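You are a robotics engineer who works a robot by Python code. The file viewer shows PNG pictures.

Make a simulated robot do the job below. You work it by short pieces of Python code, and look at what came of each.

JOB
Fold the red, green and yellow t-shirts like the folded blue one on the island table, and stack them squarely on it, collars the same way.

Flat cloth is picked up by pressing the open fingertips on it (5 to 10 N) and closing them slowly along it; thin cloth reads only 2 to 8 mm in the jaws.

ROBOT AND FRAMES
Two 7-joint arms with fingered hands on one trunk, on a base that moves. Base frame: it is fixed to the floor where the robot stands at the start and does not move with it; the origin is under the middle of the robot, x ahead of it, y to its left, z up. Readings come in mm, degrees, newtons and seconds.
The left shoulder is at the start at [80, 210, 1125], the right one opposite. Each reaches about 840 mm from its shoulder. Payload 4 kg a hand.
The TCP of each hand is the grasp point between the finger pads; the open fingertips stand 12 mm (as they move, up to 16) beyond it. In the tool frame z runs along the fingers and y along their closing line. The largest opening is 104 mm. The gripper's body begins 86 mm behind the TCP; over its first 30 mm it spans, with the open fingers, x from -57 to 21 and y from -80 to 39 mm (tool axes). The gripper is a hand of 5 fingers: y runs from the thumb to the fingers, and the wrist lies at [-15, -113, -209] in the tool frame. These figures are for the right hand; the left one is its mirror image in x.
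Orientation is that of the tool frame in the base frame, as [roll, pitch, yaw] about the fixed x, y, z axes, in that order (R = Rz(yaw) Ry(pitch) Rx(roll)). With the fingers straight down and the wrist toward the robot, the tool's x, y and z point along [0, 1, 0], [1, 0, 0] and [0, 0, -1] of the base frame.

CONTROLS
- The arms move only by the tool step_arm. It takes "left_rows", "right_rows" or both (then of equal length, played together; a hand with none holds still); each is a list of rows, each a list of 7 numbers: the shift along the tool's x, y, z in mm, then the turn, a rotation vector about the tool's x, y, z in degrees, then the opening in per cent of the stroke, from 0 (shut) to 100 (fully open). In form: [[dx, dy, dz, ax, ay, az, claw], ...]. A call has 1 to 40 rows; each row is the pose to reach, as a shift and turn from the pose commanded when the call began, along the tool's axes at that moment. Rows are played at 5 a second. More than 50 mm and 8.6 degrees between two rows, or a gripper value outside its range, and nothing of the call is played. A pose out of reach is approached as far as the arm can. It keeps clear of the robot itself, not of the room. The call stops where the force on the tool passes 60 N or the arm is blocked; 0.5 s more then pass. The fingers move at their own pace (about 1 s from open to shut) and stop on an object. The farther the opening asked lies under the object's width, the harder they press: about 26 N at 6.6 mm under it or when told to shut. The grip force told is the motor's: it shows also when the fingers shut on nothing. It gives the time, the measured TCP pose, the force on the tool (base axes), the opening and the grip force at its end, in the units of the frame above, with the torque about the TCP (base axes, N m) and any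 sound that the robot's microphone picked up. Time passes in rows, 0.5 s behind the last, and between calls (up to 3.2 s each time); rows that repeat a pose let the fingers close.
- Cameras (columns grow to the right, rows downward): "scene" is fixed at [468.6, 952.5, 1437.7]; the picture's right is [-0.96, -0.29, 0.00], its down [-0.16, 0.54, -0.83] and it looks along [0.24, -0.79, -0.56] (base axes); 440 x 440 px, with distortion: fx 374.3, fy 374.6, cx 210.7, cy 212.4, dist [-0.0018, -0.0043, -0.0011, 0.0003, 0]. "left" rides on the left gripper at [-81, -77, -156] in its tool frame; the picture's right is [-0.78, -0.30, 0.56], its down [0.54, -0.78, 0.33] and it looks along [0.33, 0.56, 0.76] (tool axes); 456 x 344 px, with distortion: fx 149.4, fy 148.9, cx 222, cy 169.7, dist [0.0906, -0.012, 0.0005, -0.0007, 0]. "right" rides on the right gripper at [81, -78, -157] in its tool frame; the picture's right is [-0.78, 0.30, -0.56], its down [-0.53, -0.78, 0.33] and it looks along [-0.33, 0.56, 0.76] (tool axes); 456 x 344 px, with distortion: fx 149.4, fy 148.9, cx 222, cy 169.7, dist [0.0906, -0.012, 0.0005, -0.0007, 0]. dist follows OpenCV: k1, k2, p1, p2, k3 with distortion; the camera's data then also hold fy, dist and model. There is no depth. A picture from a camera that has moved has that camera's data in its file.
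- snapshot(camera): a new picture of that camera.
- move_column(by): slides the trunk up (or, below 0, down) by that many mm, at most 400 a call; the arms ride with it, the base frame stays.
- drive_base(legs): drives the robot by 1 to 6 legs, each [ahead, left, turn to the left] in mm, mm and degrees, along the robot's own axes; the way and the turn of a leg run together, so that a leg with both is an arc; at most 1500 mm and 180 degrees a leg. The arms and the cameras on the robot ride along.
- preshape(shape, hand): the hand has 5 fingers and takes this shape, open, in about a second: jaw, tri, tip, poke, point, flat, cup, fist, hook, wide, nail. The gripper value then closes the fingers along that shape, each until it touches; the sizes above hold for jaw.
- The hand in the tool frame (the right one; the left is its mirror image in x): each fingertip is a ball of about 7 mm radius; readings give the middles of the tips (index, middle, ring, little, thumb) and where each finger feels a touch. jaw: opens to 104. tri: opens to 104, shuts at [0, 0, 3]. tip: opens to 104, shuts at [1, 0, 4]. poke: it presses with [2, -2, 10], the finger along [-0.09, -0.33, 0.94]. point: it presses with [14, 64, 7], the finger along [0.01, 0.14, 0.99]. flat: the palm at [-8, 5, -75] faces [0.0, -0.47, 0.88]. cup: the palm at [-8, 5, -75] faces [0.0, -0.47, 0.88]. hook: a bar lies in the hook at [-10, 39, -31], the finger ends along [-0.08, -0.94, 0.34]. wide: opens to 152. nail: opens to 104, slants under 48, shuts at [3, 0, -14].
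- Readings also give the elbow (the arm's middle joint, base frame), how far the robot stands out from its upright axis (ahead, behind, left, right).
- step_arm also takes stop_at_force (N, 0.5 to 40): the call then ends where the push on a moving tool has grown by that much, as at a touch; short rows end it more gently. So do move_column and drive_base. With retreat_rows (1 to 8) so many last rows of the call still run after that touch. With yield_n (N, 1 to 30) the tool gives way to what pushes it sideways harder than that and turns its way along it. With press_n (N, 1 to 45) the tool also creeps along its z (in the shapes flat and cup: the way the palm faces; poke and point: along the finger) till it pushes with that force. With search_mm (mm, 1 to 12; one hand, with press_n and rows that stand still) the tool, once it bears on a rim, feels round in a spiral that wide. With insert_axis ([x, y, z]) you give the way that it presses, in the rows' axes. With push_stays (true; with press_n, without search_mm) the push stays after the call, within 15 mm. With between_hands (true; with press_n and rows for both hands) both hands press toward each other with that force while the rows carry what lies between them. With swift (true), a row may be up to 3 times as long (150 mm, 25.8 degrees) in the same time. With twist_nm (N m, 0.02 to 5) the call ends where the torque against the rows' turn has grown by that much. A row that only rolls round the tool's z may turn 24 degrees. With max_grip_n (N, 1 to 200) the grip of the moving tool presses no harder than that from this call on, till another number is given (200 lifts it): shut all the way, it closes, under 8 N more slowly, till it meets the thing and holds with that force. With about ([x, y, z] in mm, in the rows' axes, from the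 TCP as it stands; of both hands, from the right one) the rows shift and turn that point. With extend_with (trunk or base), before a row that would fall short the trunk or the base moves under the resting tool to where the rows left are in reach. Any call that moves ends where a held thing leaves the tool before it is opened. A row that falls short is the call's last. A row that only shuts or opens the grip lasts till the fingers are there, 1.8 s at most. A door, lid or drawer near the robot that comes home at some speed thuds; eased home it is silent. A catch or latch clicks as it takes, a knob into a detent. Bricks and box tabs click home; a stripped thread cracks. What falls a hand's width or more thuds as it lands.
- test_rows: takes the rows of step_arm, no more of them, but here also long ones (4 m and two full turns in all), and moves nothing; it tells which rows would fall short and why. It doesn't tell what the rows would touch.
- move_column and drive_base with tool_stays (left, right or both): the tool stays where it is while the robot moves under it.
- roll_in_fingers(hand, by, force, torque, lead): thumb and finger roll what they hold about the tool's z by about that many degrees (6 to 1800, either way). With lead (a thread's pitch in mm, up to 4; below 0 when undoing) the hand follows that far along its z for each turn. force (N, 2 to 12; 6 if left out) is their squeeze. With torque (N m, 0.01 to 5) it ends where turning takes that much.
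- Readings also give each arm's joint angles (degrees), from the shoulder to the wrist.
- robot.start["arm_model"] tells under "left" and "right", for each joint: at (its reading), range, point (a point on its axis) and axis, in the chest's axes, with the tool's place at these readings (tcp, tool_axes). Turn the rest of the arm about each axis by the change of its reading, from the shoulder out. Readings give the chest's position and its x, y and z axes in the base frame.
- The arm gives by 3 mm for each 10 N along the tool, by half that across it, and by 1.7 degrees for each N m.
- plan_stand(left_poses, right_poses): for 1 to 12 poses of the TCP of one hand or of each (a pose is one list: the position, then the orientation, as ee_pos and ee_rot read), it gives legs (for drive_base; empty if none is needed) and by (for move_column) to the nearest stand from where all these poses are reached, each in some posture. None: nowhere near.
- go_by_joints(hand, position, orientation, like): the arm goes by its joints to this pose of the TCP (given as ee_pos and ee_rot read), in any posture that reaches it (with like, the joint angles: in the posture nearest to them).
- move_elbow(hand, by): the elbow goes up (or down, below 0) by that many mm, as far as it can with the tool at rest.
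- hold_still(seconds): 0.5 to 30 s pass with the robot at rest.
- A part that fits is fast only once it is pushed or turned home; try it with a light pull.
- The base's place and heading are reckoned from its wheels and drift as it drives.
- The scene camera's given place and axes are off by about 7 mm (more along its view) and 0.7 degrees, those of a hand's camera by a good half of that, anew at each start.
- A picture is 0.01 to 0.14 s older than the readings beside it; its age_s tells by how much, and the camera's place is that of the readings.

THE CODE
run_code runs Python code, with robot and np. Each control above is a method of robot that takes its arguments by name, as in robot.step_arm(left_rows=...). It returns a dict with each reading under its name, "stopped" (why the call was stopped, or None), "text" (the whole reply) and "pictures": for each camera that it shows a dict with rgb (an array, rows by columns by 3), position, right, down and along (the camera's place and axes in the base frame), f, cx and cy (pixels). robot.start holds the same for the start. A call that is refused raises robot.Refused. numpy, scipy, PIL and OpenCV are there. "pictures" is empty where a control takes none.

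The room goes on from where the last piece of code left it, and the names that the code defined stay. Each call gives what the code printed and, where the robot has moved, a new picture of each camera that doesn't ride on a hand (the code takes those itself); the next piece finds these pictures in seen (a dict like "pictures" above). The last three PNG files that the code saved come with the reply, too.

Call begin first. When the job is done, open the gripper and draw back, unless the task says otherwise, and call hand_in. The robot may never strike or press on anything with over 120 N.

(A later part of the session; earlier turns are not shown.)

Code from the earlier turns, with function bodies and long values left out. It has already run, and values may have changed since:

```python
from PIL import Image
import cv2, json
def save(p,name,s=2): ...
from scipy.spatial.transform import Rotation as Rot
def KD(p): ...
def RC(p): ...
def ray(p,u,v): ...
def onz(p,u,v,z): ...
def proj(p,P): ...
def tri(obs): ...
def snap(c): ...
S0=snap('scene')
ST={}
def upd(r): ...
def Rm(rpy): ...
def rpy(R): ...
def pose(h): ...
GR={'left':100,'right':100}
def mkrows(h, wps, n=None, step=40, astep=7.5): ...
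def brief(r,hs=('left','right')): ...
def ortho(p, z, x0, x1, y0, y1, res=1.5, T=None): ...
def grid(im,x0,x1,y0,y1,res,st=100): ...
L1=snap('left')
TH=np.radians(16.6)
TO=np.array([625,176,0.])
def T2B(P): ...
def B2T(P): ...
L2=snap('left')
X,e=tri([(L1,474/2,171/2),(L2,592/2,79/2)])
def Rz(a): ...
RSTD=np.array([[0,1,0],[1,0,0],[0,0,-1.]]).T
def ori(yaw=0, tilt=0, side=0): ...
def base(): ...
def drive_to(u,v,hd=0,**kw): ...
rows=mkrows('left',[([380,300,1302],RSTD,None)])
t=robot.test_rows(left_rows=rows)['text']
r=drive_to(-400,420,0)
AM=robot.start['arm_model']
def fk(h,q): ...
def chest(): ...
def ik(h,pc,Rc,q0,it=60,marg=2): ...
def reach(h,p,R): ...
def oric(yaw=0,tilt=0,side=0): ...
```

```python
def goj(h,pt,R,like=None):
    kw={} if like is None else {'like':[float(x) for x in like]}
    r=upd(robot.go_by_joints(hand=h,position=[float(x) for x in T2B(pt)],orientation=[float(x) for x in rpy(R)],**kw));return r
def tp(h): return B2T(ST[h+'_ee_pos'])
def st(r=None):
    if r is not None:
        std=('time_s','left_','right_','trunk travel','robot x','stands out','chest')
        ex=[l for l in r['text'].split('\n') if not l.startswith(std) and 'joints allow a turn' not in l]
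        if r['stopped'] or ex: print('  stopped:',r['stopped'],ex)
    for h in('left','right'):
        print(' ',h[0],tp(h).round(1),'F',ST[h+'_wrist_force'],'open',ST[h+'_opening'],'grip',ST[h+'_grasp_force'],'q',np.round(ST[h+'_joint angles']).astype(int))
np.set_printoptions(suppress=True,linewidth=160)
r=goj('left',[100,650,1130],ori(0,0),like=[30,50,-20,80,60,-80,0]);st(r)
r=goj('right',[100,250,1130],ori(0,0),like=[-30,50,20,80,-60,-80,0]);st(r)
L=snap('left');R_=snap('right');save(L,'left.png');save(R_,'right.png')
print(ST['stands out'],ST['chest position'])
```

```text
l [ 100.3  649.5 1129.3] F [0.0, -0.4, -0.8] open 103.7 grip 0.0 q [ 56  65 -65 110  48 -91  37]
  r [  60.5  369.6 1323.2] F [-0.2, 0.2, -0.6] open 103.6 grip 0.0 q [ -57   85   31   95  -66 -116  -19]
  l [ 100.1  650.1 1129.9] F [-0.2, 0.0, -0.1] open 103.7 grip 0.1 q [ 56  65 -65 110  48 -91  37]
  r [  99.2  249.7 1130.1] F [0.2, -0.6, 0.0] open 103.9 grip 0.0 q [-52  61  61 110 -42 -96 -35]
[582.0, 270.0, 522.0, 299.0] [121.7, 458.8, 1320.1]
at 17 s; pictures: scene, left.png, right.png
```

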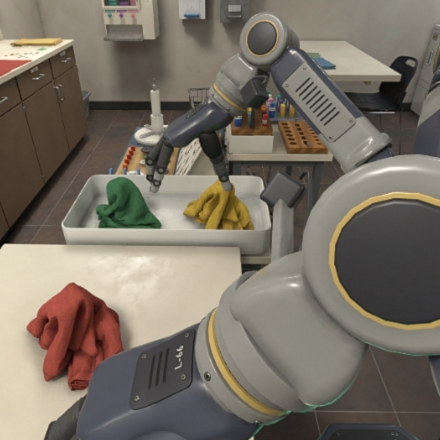

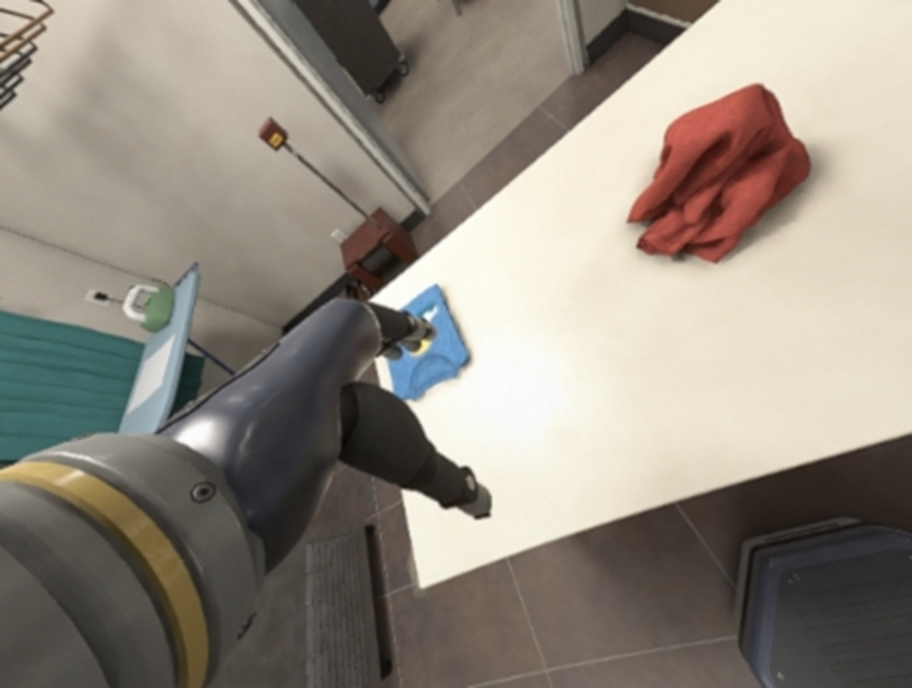

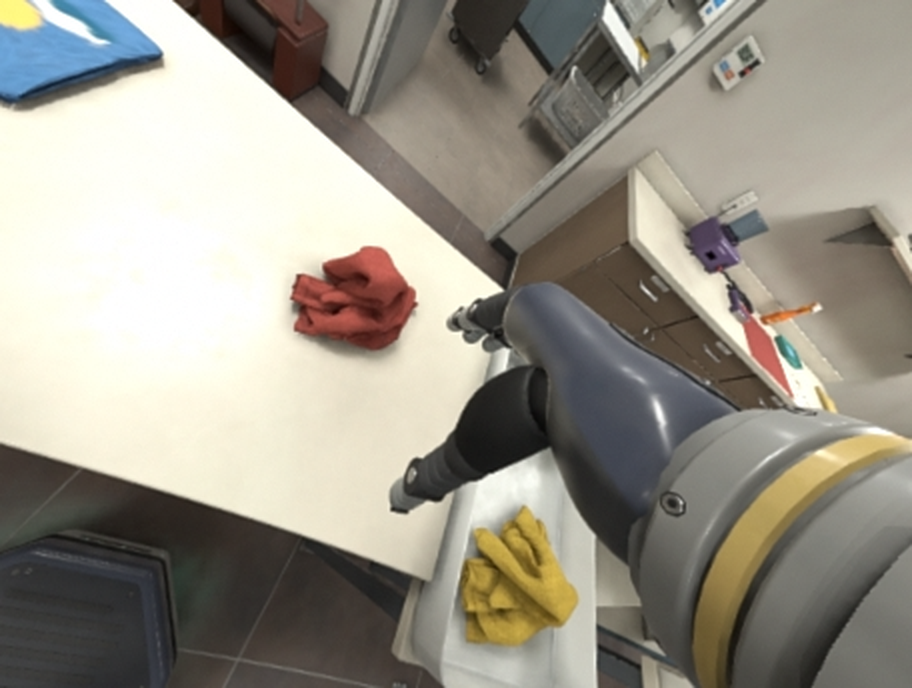

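```python
def wp(h,w):
    out=[]
    for x in w:
        x=tuple(x)+(None,)*(3-len(x))
        out.append((None if x[0] is None else T2B(x[0]),x[1],x[2]))
    return out
def counts(h,wps,step,astep):
    pp,Rp=pose(h);ns=[]
    for p,R,g in wps:
        p=pp if p is None else np.array(p,float);R=Rp if R is None else R
        a=np.degrees(np.linalg.norm(Rot.from_matrix(Rp.T@R).as_rotvec()))
        ns.append(max(1,int(np.ceil(np.linalg.norm(p-pp)/step)),int(np.ceil(a/astep))));pp,Rp=p,R
    return ns
def plan(l=None,r=None,step=40,astep=7.5,n=None):
    W={h:wp(h,w) for h,w in(('left',l),('right',r)) if w is not None}
    if n is None: n=np.max([counts(h,w,step,astep) for h,w in W.items()],axis=0)
    return {h+'_rows':mkrows(h,w,n=list(n)) for h,w in W.items()}
class Short(Exception): pass
def play(rows,test=True,q=False,**kw):
    if test:
        t=robot.test_rows(**rows)['text']
        if 'fall short' in t: raise Short(t.split('fingertips at')[0])
    res=upd(robot.step_arm(**rows,**kw))
    for k,v in rows.items(): GR[k[:-5]]=v[-1][6]
    if not q or res['stopped'] or 'out of reach' in res['text']: st(res)
    return res
def mv(l=None,r=None,step=40,astep=7.5,n=None,test=True,q=False,**kw):
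    return play(plan(l,r,step,astep,n),test,q,**kw)
mv(l=[([100,700,1000],ori(0))],r=[([100,250,1200],ori(20,20,60))])
R_=snap('right');save(R_,'right.png');print(proj(R_,S0['position'])*2)
```

```text
l [101.1 698.6 998.3] F [-0.9, -0.3, -0.2] open 103.7 grip 0.0 q [ 72  49 -82 104  36 -71  24]
  r [ 100.5  249.6 1200.4] F [-0.3, -1.2, -0.6] open 103.9 grip 0.0 q [ -22  101  110  102  -38 -116  -60]
[[-136.32634944  216.34276733]]
at 20 s; pictures: scene, right.png
```

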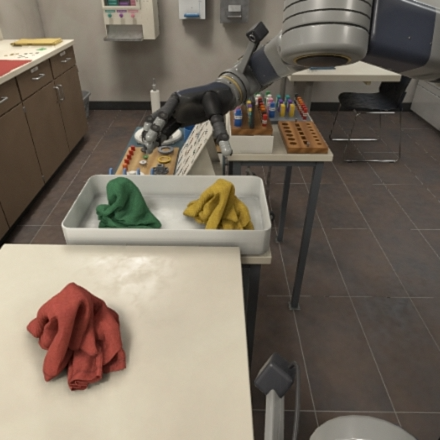

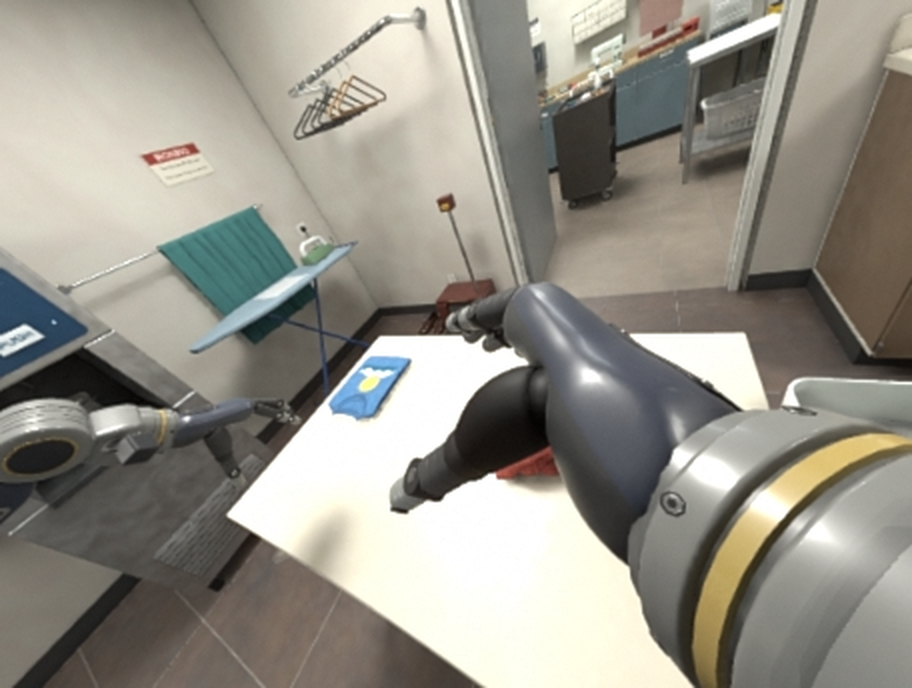

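```python
try:
    mv(r=[([100,330,1200],ori(65,20,50))])
except Short as e: print(e)
R_=snap('right');save(R_,'right.png');print(proj(R_,S0['position'])*2)
```

```text
l [101.3 698.7 998.5] F [0.3, 0.4, -0.4] open 103.7 grip 0.1 q [ 72  49 -82 104  36 -71  24]
  r [  99.3  330.2 1199.8] F [0.2, -0.9, 0.3] open 103.9 grip 0.0 q [ -17  107  124   68  -69 -116  -75]
[[261.66620554  33.27732764]]
at 22 s; pictures: scene, right.png
```

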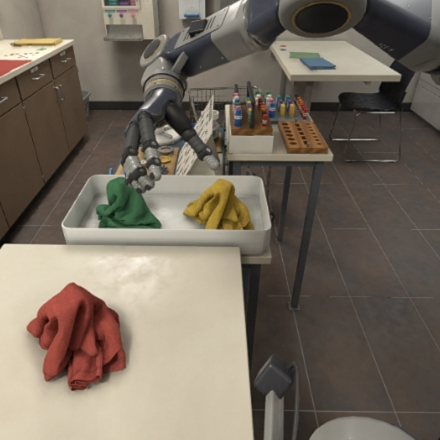

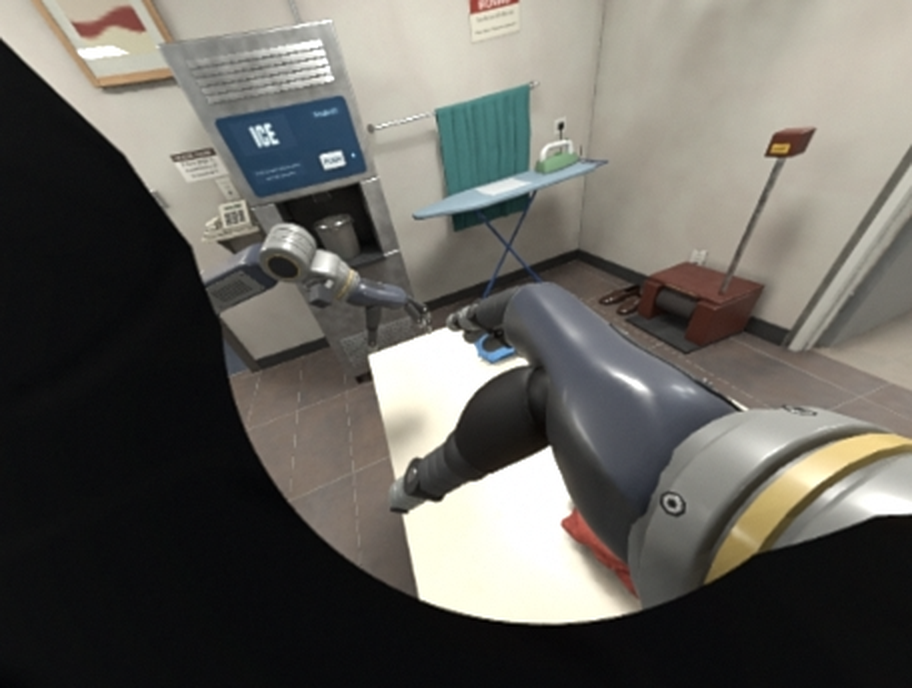

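```python
r=goj('right',[100,150,1100],ori(0,0),like=[-40,50,50,90,-50,-80,-20]);st(r)
try:
    mv(l=[([100,600,1000],ori(-80))])
except Short as e: print(e)
L=snap('left');save(L,'left.png')
```

```text
l [100.6 698.6 998.2] F [0.3, -0.3, 0.0] open 103.7 grip 0.0 q [ 72  49 -82 104  36 -71  24]
  r [ 100.4  150.4 1100.6] F [1.1, 0.0, 0.7] open 103.9 grip 0.1 q [ -32   52   59  109  -27 -100  -43]
  l [ 100.4  601.2 1001.4] F [0.6, -0.2, 0.5] open 103.7 grip 0.0 q [ 53  61 -77  79  91 -76 -60]
  r [  98.9  149.3 1100.9] F [0.5, -0.2, -0.3] open 103.9 grip 0.1 q [ -32   52   59  109  -27 -100  -43]
at 27 s; pictures: scene, left.png
```

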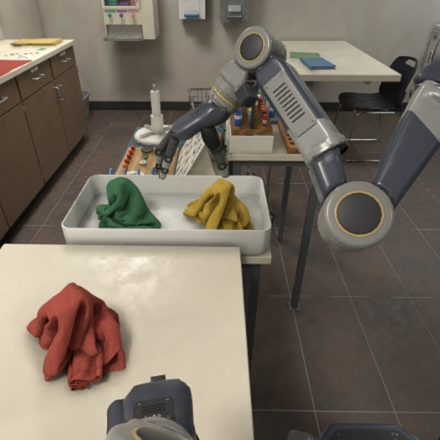

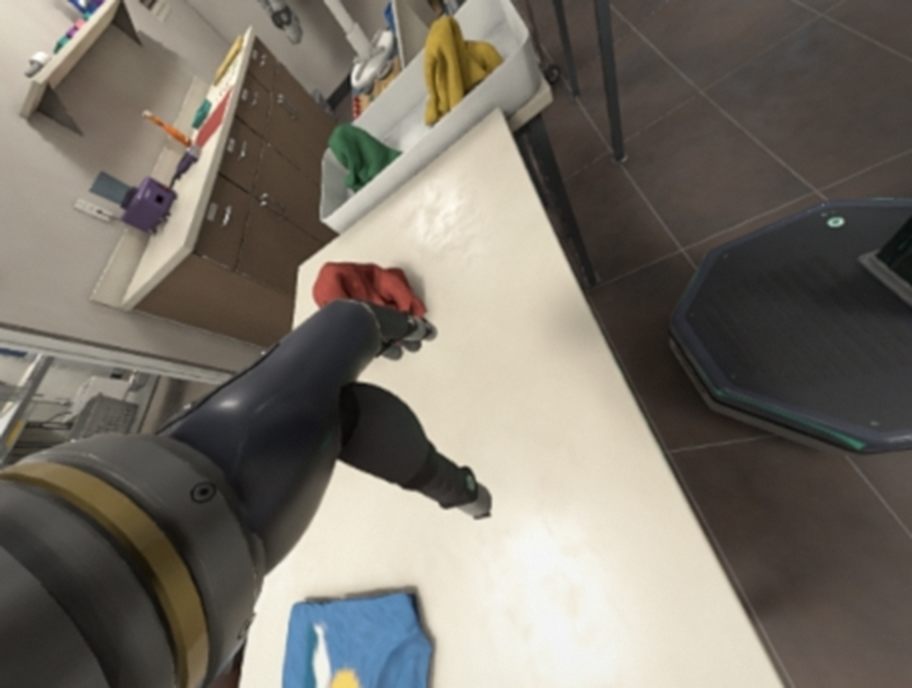

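```python
try:
    mv(l=[([100,600,1000],ori(-120,10))])
except Short as e: print(e)
L=snap('left');save(L,'left.png')
```

```text
l [  99.3  601.4 1000.5] F [0.5, -0.1, 0.4] open 103.7 grip 0.1 q [  34   67  -72   47  106 -102 -106]
  r [  98.5  149.3 1101.1] F [0.5, 1.0, -0.4] open 103.9 grip 0.0 q [ -32   52   60  109  -26 -100  -43]
at 29 s; pictures: scene, left.png
```

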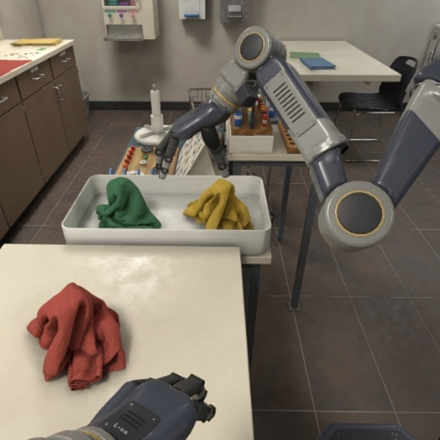

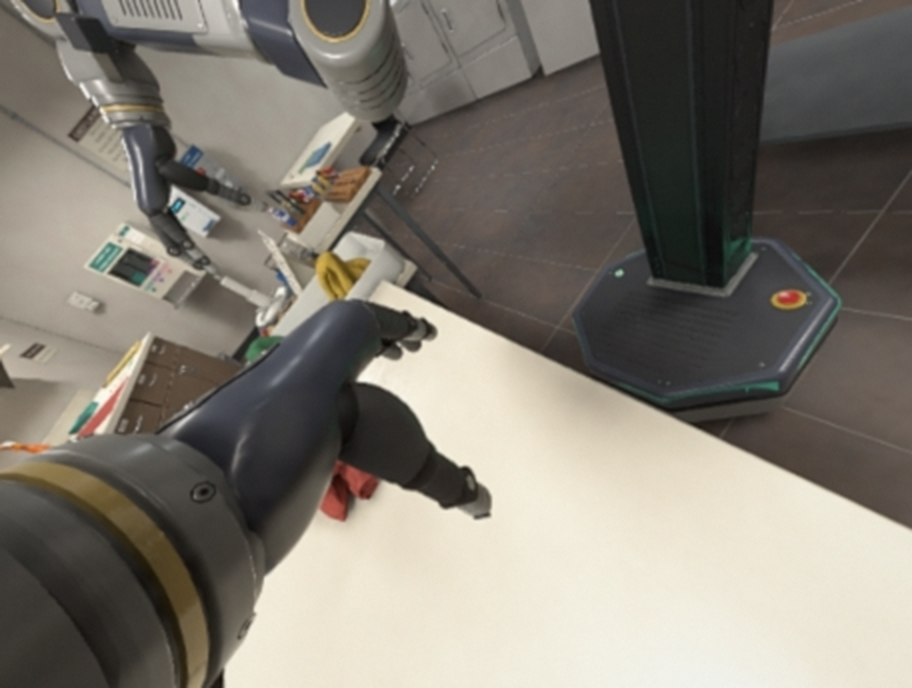

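```python
for z in(120,160,200):
    print(z,[ (B2T(onz(L,u/2,v/2,z))[:2]-base()[:2]).round() for u,v in[(650,282),(723,293),(575,318),(586,372),(665,405),(780,392),(838,310)]])
mv(l=[([100,600,1000],ori(-60))],q=True)
mv(l=[([150,650,1000],ori(0))],q=True)
r=drive_to(-200,500,0);st(r)
L=snap('left');save(L,'left.png');R_=snap('right');save(R_,'right.png')
```

```text
120 [array([-129., -153.]), array([-131.,   32.]), array([  73., -305.]), array([ 247., -156.]), array([240.,  70.]), array([101., 230.]), array([-133.,  230.])]
160 [array([-105., -134.]), array([-107.,   44.]), array([  89., -280.]), array([ 257., -137.]), array([250.,  80.]), array([116., 233.]), array([-109.,  233.])]
200 [array([ -81., -116.]), array([-83.,  55.]), array([ 106., -256.]), array([ 266., -118.]), array([260.,  90.]), array([131., 237.]), array([-85., 237.])]
base [-205.6  501.5   -0.1] None
  l [350.5 744.8 999.4] F [0.1, -0.1, 0.4] open 103.7 grip 0.0 q [ 56  54 -80  95  35 -69  34]
  r [ 304.2  242.4 1102.2] F [0.0, -0.9, -0.5] open 103.9 grip 0.1 q [ -32   52   59  109  -27 -100  -43]
at 36 s; pictures: scene, left.png, right.png
```

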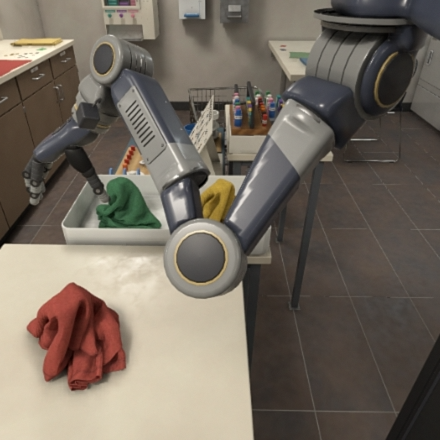

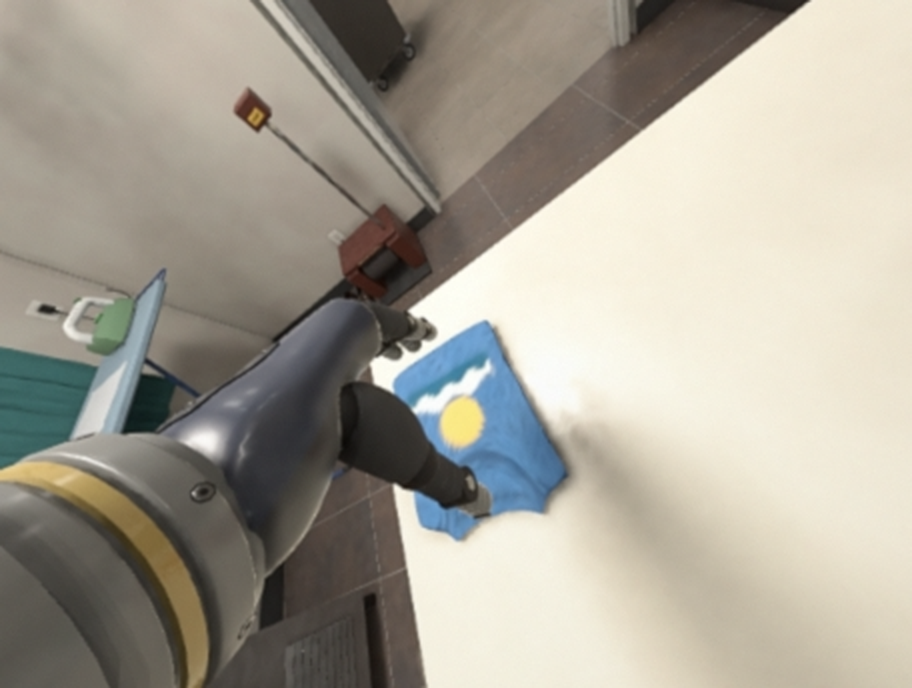

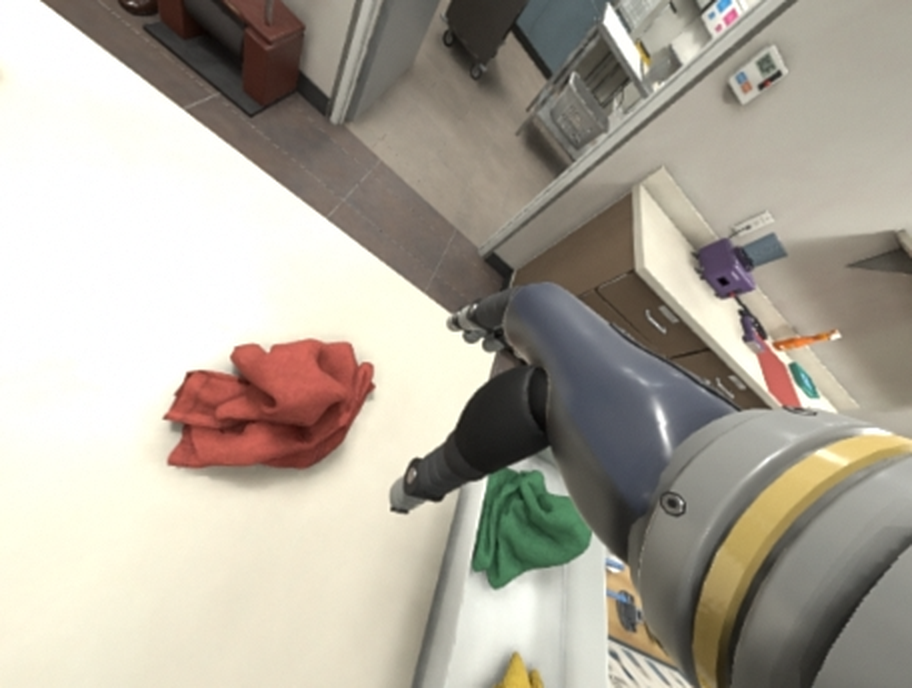

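```python
TZ=787.
def top(p,b=(-50,700,-50,1040),res=1.2,z=None,st_=100):
    return grid(ortho(p,TZ+3 if z is None else z,*b,res=res,T=T2B),*b,res,st_)
def sv(im,name): Image.fromarray(im).save(name)
mv(l=[([380,980,900],ori(20,0))],q=True)
L=snap('left');sv(top(L,(230,620,680,1040),0.5,z=TZ+12,st_=50),'a.png')
mv(l=[([200,760,860],ori(30,25))],q=True)
L=snap('left');save(L,'b.png')
mv(l=[([150,640,830],ori(0,0))],q=True)
r=mv(l=[([150,640,780],None)],step=5,stop_at_force=4)
print(r['left_fingertips'])
mv(l=[([150,640,900],ori(0,0))],q=True)
```

```text
stopped: stopped in row 6 (left hand): the force on the tool changed by as much as was asked; the commanded pose now lies on the row's line, as far along as the tool got ["stopped in row 6 (left hand): the force on the tool changed by as much as was asked; the commanded pose now lies on the row's line, as far along as the tool got"]
  l [151.5 640.3 811.4] F [-1.0, 0.1, -0.1] open 103.8 grip 0.0 q [  75   41 -141  103  -14  -60   82]
  r [ 304.5  243.  1100.9] F [0.0, -0.5, 0.8] open 103.9 grip 0.1 q [ -32   52   59  108  -27 -100  -43]
[[-6.9, 58.1, 3.2], [10.9, 58.6, 4.3], [28.4, 59.9, -0.6], [43.4, 56.4, -19.9], [0.1, -59.5, 1.6]]
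at 46 s; pictures: scene, a.png, b.png
```

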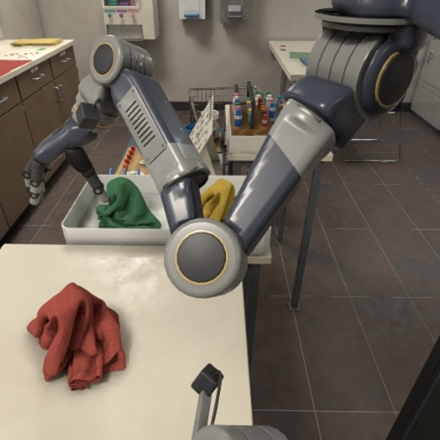

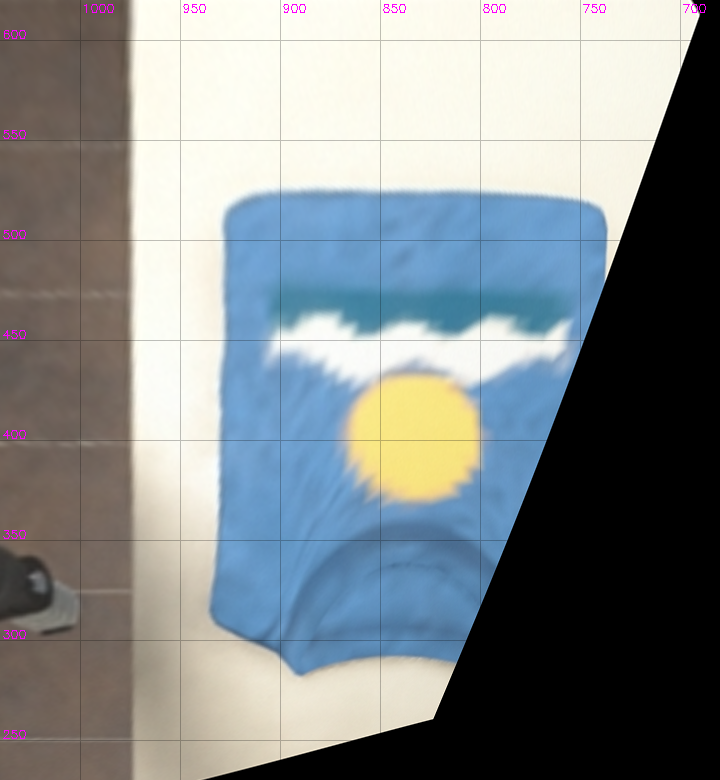

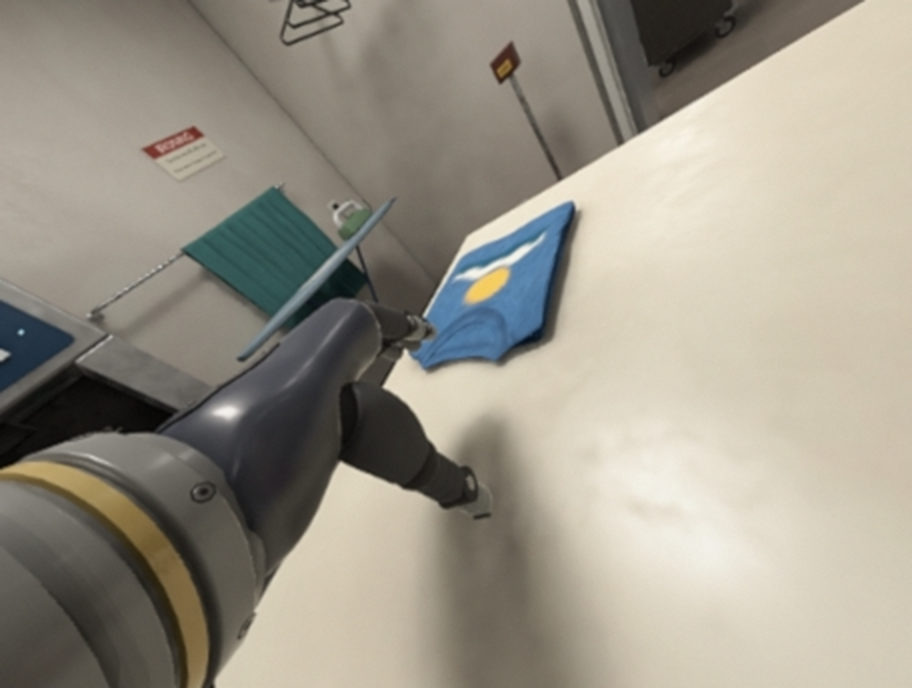

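```python
mv(l=[([150,640,820],ori(0,0))],q=True)
r=mv(l=[(None,None)],n=[12],press_n=5)
print(r['text'])
mv(l=[([150,640,900],ori(0,0))],q=True)
```

```text
l [149.5 639.7 811.2] F [-1.3, 0.0, 6.7] open 103.8 grip 0.2 q [  76   40 -142  103  -15  -60   82]
  r [ 304.   242.9 1101.2] F [0.1, 0.3, -0.5] open 103.9 grip 0.1 q [ -32   52   59  108  -27 -100  -43]
time_s: 49.7
left_ee_pos: [585.5, 831.7, 811.2]
left_ee_rot: [179.3, -0.2, 106.9]
left_wrist_force: [-1.3, 0.0, 6.7]
left_mean force: [-0.86, 0.02, 3.62]
left_torque: [0.22, -0.33, 0.09]
left_opening: 103.8
left_grasp_force: 0.2
left_shape: jaw
left_fingertips: [[-6.9, 58.1, 3.2], [10.9, 58.6, 4.3], [28.4, 59.9, -0.6], [43.4, 56.4, -19.9], [0.1, -59.5, 1.6]]
left_touch: [-, [8.5, 62.5, 12.1], -, -, -]
left_joint angles: [76.1, 40.5, -141.9, 102.8, -14.9, -59.6, 82.0]
left_elbow: [280.9, 1030.8, 1102.3]
right_ee_pos: [846.9, 495.6, 1101.2]
right_ee_rot: [-180.0, 0.3, 107.1]
right_wrist_force: [0.1, 0.3, -0.5]
right_mean force: [0.02, 0.14, -0.22]
right_torque: [-0.01, 0.02, 0.03]
right_opening: 103.9
right_grasp_force: 0.1
right_shape: jaw
right_fingertips: [[5.5, 57.5, 3.2], [-10.7, 59.5, 4.1], [-28.2, 59.3, -0.2], [-42.5, 57.0, -19.2], [-0.1, -59.4, 2.3]]
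right_joint angles: [-32.2, 52.5, 59.4, 108.3, -26.6, -100.0, -43.0]
right_elbow: [562.1, 606.9, 1129.1]
left joints allow a turn about the tool's z of: [60.0, -120.0]
trunk travel left (down, up): [-694.0, 146.0]
robot x, y, heading: [284.6, 597.8, 16.5]
stands out: [583.0, 270.0, 485.0, 326.0]
chest position: [287.6, 600.1, 1319.0]
chest axes: [[0.9581, 0.2863, -0.0012], [-0.2863, 0.9581, -0.0004], [0.0011, 0.0007, 1.0]]
at 51 s; pictures: scene
```

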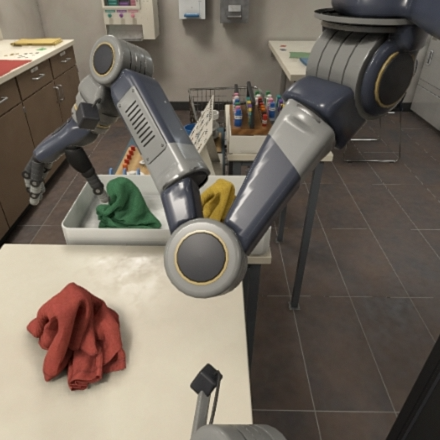

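```python
TZ=799.
def vview(p,target,fov=50,n=600,upv=None):
    # undistorted virtual view from the camera's place towards a table-frame point
    o=np.array(p['position'],float);a=T2B(target)-o;a/=np.linalg.norm(a)
    up=np.array([0,0,1.]) if upv is None else T2B(upv)-TO
    rt=np.cross(a,up);rt/=np.linalg.norm(rt);dn=np.cross(a,rt);f=n/2/np.tan(np.radians(fov/2))
    U,V=np.meshgrid(np.arange(n)-n/2,np.arange(n)-n/2)
    P=o+1000*(a+U.reshape(-1,1)/f*rt+V.reshape(-1,1)/f*dn)
    uv=proj(p,P).reshape(n,n,2).astype(np.float32);uv[np.isnan(uv)]=-10
    return dict(rgb=cv2.remap(p['rgb'],uv[...,0],uv[...,1],cv2.INTER_CUBIC),position=o,right=rt,down=dn,along=a,f=f,fy=f,cx=n/2,cy=n/2,dist=np.zeros(5))
def pt(p,u,v,z): return B2T(onz(p,u,v,z))
def trit(obs):
    X,e=tri(obs);return B2T(X).round(1),e
def enh(im,g=0.7):
    return (255*(im/255.)**g).astype(np.uint8)
mv(l=[([290,520,930],ori(-20,0))],r=[([330,130,960],ori(10,0))],q=True)
L=snap('left');R_=snap('right');S=snap('scene')
c=[330,330,830]
VL=vview(L,c,70,500,[1,0,0]);VR=vview(R_,c,70,500,[1,0,0]);VS=vview(S,c,24,500,[1,0,0])
sv(enh(np.hstack([VL['rgb'],VR['rgb'],VS['rgb']])),'a.png');st()
```

```text
l [292.2 519.8 931.2] F [0.5, -0.6, 0.1] open 103.8 grip 0.1 q [ 30  49 -91  93  23 -64  48]
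  r [328.7 130.4 957.5] F [-0.2, 0.8, -0.2] open 103.9 grip 0.0 q [-11  44  68  84  -7 -86 -66]
at 53 s; pictures: scene, a.png
```

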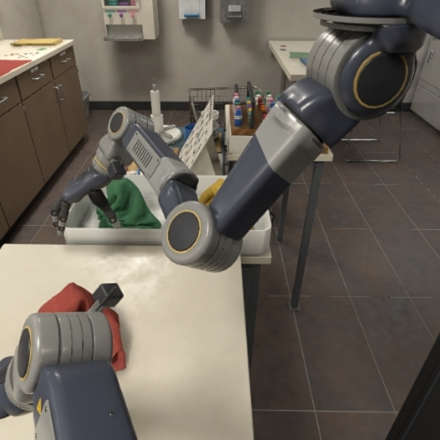

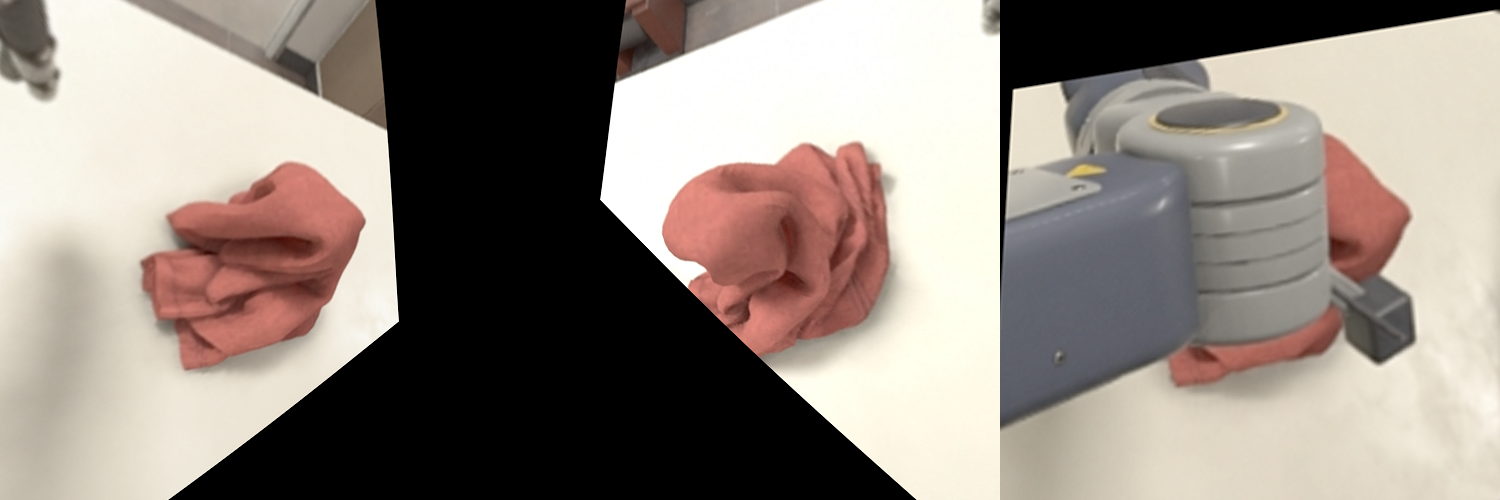

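```python
print(pt(VL,185,368,803),pt(VL,145,262,810),pt(VL,160,318,810),pt(VL,230,352,805))
sv(enh(top(L,(180,480,180,520),0.5,z=TZ+8,st_=50)),'a.png')
```

```text
[228.45654356 373.69455828 803.        ] [307.95532673 416.67113276 810.        ] [263.72848633 399.47499596 810.        ] [243.41591358 335.70113612 805.        ]
at 53 s; pictures: a.png
```

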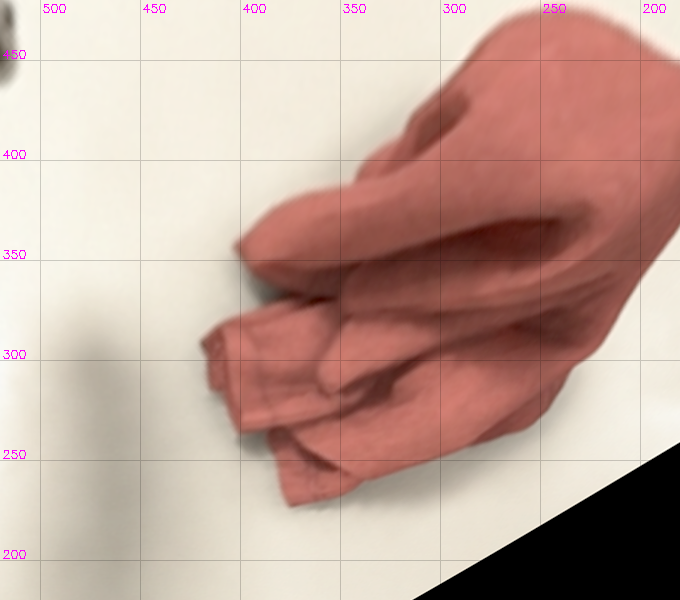

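```python
def pinch(hs,press=6,nw=7,nc=8,q=False,**kw):
    rows={}
    for h in hs:
        g=GR[h];rows[h+'_rows']=[[0,0,0,0,0,0,g]]*nw+[[0,0,0,0,0,0,g*(1-(i+1)/nc)] for i in range(nc)]+[[0,0,0,0,0,0,0]]*3
    res=play(rows,test=False,q=q,press_n=press,**kw)
    if not q:
        for h in hs: print('   touch',res.get(h+'_touch'))
    return res
mv(l=[([285,400,900],ori(-80),50)],r=[([200,100,960],ori(20,0))],q=True)
mv(l=[([285,395,830],None)],q=True)
pinch(['left'])
mv(l=[([285,420,900],None)],step=20)
L=snap('left');R_=snap('right');save(L,'a.png');save(R_,'b.png')
```

```text
l [283.3 394.7 814. ] F [-0.5, -0.4, 5.6] open 0.0 grip 25.6 q [  1  52 -86  46  87 -37 -48]
  r [201.4  97.6 960.6] F [0.0, -0.2, -0.5] open 103.9 grip 0.1 q [  -4   35   72   98    4 -107  -85]
   touch None
  l [284.7 420.6 898.1] F [0.7, -0.3, -0.3] open 0.0 grip 25.7 q [ 12  59 -90  65  82 -45 -35]
  r [201.5  97.9 960.7] F [-0.1, 0.9, -0.3] open 103.9 grip 0.1 q [  -4   34   72   99    4 -107  -85]
at 63 s; pictures: scene, a.png, b.png
```

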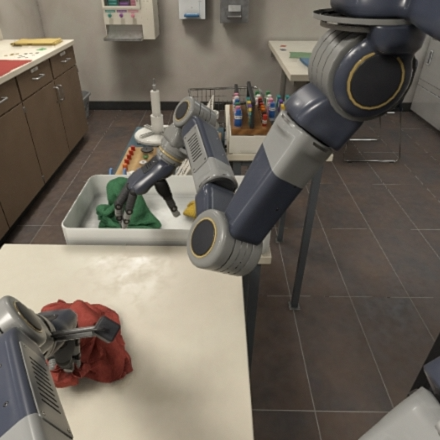

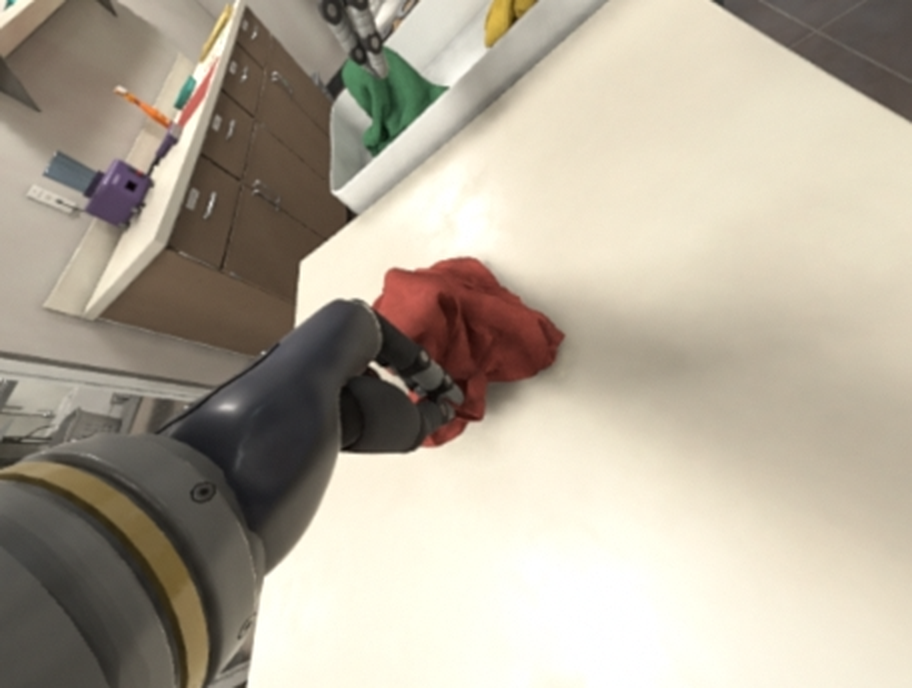

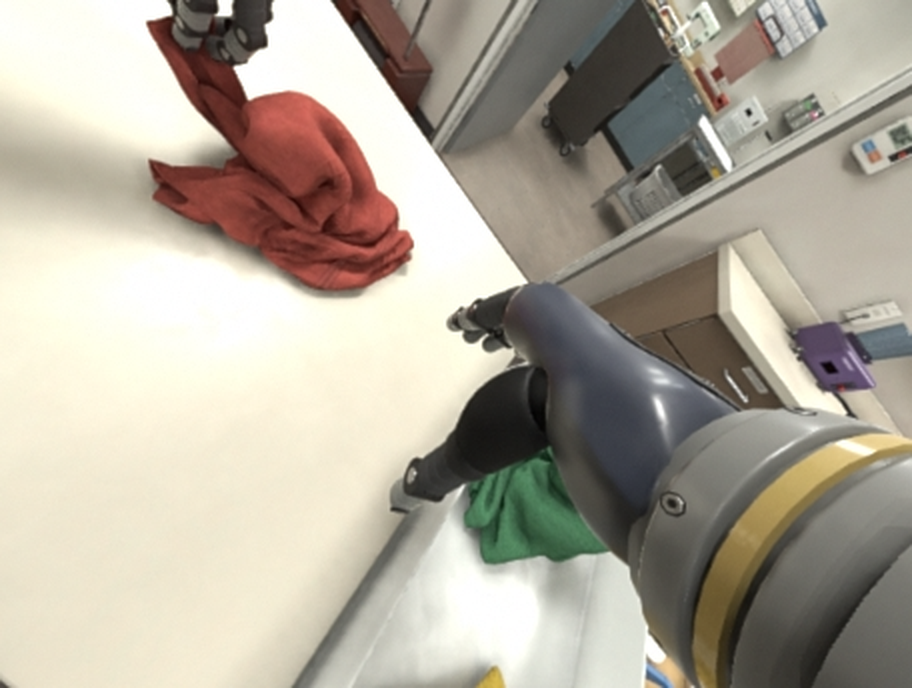

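```python
r=upd(robot.move_column(by=130));st(r)
mv(l=[([300,350,1200],ori(-50,25)),([320,330,1450],ori(-40,65))],r=[([150,50,1050],ori(20,10)),([120,30,1100],ori(30,30))],step=30)
R_=snap('right');S=snap('scene');c=[320,330,1130]
VR=vview(R_,c,100,700);VS=vview(S,c,65,700)
sv(enh(np.hstack([VR['rgb'],VS['rgb']])),'a.png')
```

```text
l [ 285.8  420.5 1027.1] F [-0.1, -0.2, -1.2] open 0.0 grip 26.2 q [ 12  59 -90  65  82 -45 -35]
  r [ 201.3   98.8 1091.4] F [-0.7, 0.4, -0.8] open 103.9 grip 0.1 q [  -4   35   73   99    4 -107  -85]
  l [ 317.1  330.8 1450.7] F [-0.3, 1.4, -0.2] open 0.0 grip 25.8 q [  0  51 -54 103 -12 -40  48]
  r [ 119.1   29.  1100. ] F [-0.7, 0.2, 0.5] open 103.9 grip 0.0 q [  65   22   19   77   61 -116  -92]
at 72 s; pictures: scene, a.png
```

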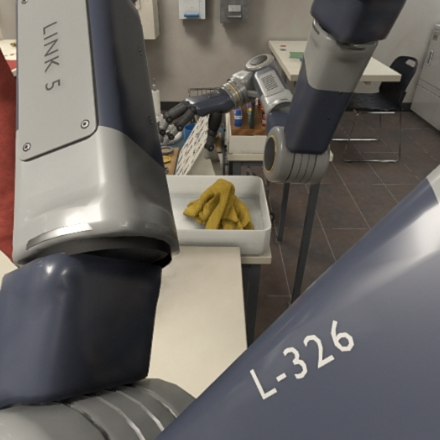

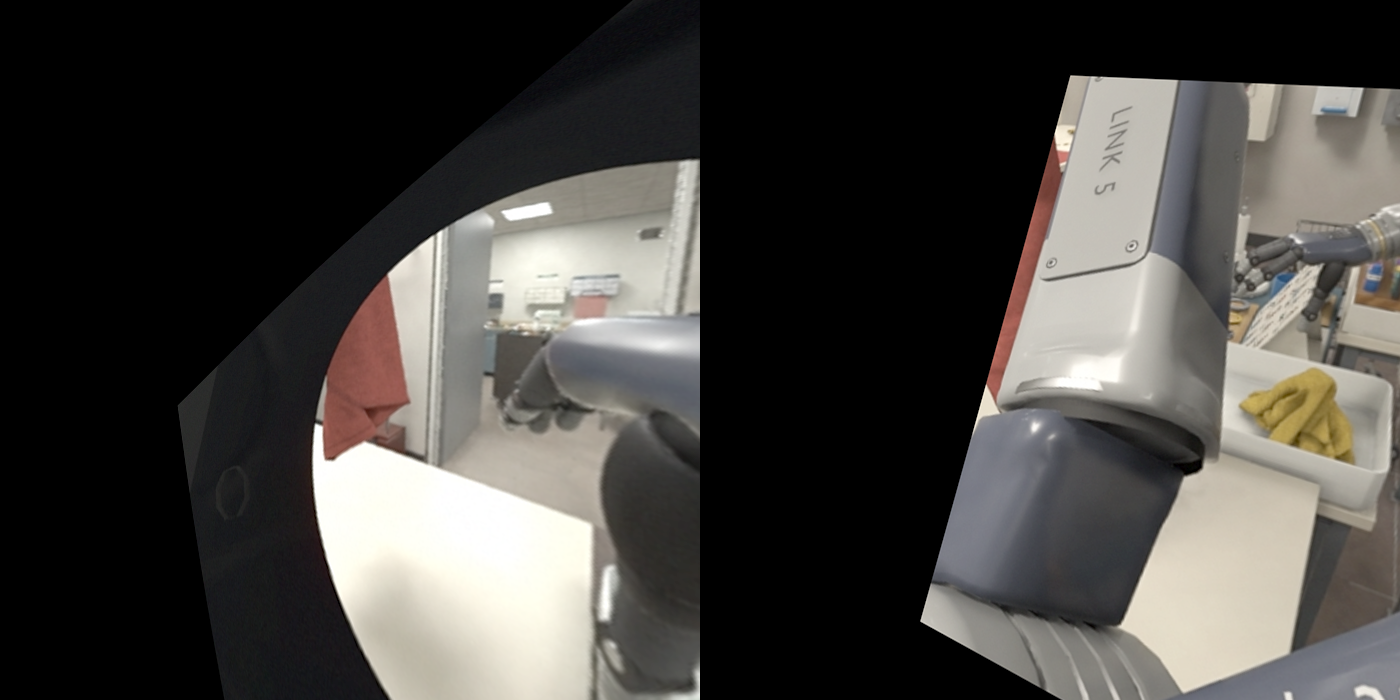

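```python
CAM={'left':(np.array([-81,-77,-156.]),np.array([[-.78,-.30,.56],[.54,-.78,.33],[.33,.56,.76]])),
     'right':(np.array([81,-78,-157.]),np.array([[-.78,.30,-.56],[-.53,-.78,.33],[-.33,.56,.76]]))}
def seeds(h):
    sg=1 if h=='left' else -1
    S=[[30,50,-60,90,40,-60,20],[50,50,-90,90,20,-60,30],[0,50,-50,100,0,-40,40],[60,70,-100,80,60,-40,-30],[20,30,-20,90,60,-50,0],[60,40,-130,100,-10,-50,70]]
    return [ST[h+'_joint angles']]+[list(np.array(s)*[sg,1,sg,1,sg,1,sg]) for s in S]
def qcost(h,q):
    rg=np.array(AM[h]['range']);m=np.minimum(q-rg[:,0],rg[:,1]-q)
    return np.sum(np.maximum(0,30-m)**2)/100+0.00008*np.sum((q-np.array(ST[h+'_joint angles']))**2)
def solve(h,ptab,R,ns=7):
    c,C=chest();pc=C.T@(T2B(ptab)-c);Rc=C.T@R;best=None
    for q0 in seeds(h)[:ns]:
        q,e=ik(h,pc,Rc,q0,it=30)
        if e<2:
            pts=fk(h,q)[2];el=C@pts[3]+c
            k=qcost(h,q)+max(0,960-el[2])*0.2
            if best is None or k<best[0]: best=(k,q)
    return best
def lookposes(h,cam,tgt,px=None):
    o,M=CAM[h]
    if px is None: px=(315,140) if h=='left' else (130,140)
    d=M.T@np.array([(px[0]-222)/149.4,(px[1]-169.7)/149,1]);d/=np.linalg.norm(d)
    a=T2B(tgt)-T2B(cam);a/=np.linalg.norm(a)
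    R0=Rot.align_vectors([a],[d])[0].as_matrix();out=[]
    for ang in range(0,360,20):
        R=Rot.from_rotvec(a*np.radians(ang)).as_matrix()@R0
        if R[2,1]<-0.3: continue
        p=B2T(T2B(cam)-R@o)
        if p[2]<TZ+90: continue
        s=solve(h,p,R,4)
        if s: out.append((s[0],p,R,s[1]))
    out.sort(key=lambda x:x[0]);return out
def look(h,cam,tgt,px=None,go=True):
    o=lookposes(h,cam,tgt,px)
    k,p,R,q=o[0];print('look',h,round(k,1),p.round(),q.round())
    if go:
        r=goj(h,p,R,like=q)
        if r['stopped']: st(r)
        return snap(h)
o=lookposes('right',[60,40,1250],[320,330,1180])
for k,p,R,q in o[:4]: print(round(k,1),p.round(),R[:,2].round(2),q.round())
```

```text
3.5 [ 235.   75. 1177.] [ 0.33  0.69 -0.64] [  50.   26.   21.   73.   77. -103.  -65.]
3.7 [ 215.   86. 1144.] [ 0.18  0.77 -0.61] [  50.   23.   22.   73.   72. -104.  -50.]
4.0 [ 247.   74. 1216.] [ 0.48  0.63 -0.61] [  49.   29.   21.   75.   82. -105.  -78.]
4.2 [ 195.  150. 1334.] [ 0.81  0.58 -0.07] [ -76.  -36.  123.   97.  128.  -92. -143.]
at 72 s; pictures: none, as the robot has not moved
```

```python
R_=look('right',[60,40,1250],[320,330,1180]);c=[320,330,1150]
VR=vview(R_,c,90,700)
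sv(enh(VR['rgb']),'a.png');st();print(ST['right_elbow'])
```

```text
look right 3.5 [ 235.   75. 1177.] [  50.   26.   21.   73.   77. -103.  -65.]
  l [ 316.3  330.7 1450.8] F [0.3, -0.1, -0.6] open 0.0 grip 26.1 q [  0  51 -54 103 -12 -40  48]
  r [ 235.    76.4 1176.9] F [-0.5, -0.6, 0.9] open 103.9 grip 0.1 q [  50   26   22   72   77 -104  -65]
[525.4, 363.9, 1173.2]
at 75 s; pictures: scene, a.png
```

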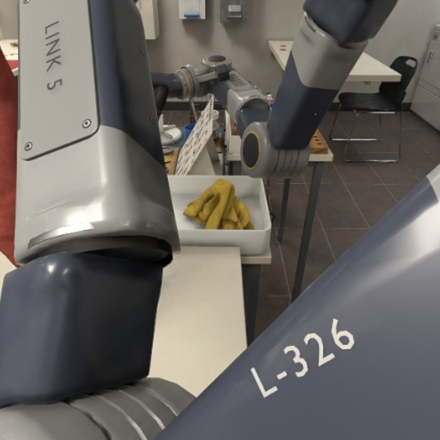

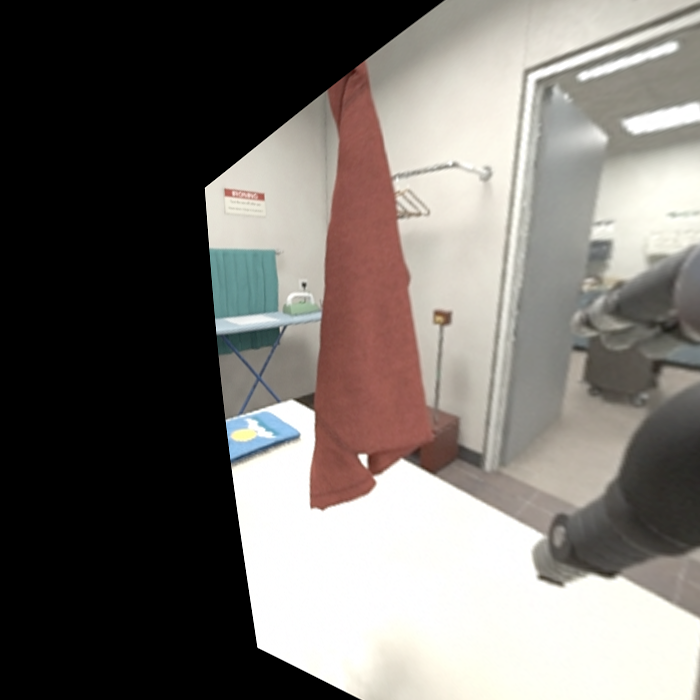

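```python
V1=VR
R2=look('right',[330,0,1150],[320,330,1100]);V2=vview(R2,c,90,700)
R3=look('right',[0,330,1150],[320,330,1100]);V3=vview(R3,c,90,700)
sv(enh(np.hstack([V2['rgb'],V3['rgb']])),'a.png');st()
```

```text
Traceback (most recent call last):
  File "code24", line 3, in <module>
    R2=look('right',[330,0,1150],[320,330,1100]);V2=vview(R2,c,90,700)
  File "code22", line 36, in look
    k,p,R,q=o[0];print('look',h,round(k,1),p.round(),q.round())
            ~^^^
IndexError: list index out of range
at 75 s; pictures: none, as the robot has not moved
```

```python
Vs=[]
for yaw,pos in((-95,[300,330,1450]),(10,[330,380,1450])):
    try:
        mv(l=[(pos,ori(yaw,60))],q=True);upd(robot.hold_still(seconds=1))
        Vs.append(vview(snap('right'),[320,330,1150],85,700))
    except Short as e: print(e)
sv(enh(np.hstack([v['rgb'][:,150:550] for v in Vs])),'a.png');st()
```

```text
l [ 328.7  378.8 1448.3] F [-0.8, 0.5, -0.3] open 0.0 grip 26.3 q [-26  63 -54  85 -47 -98  60]
  r [ 235.5   75.5 1177.2] F [-1.0, 0.1, -0.4] open 103.9 grip 0.0 q [  50   26   22   72   77 -104  -65]
at 84 s; pictures: scene, a.png
```

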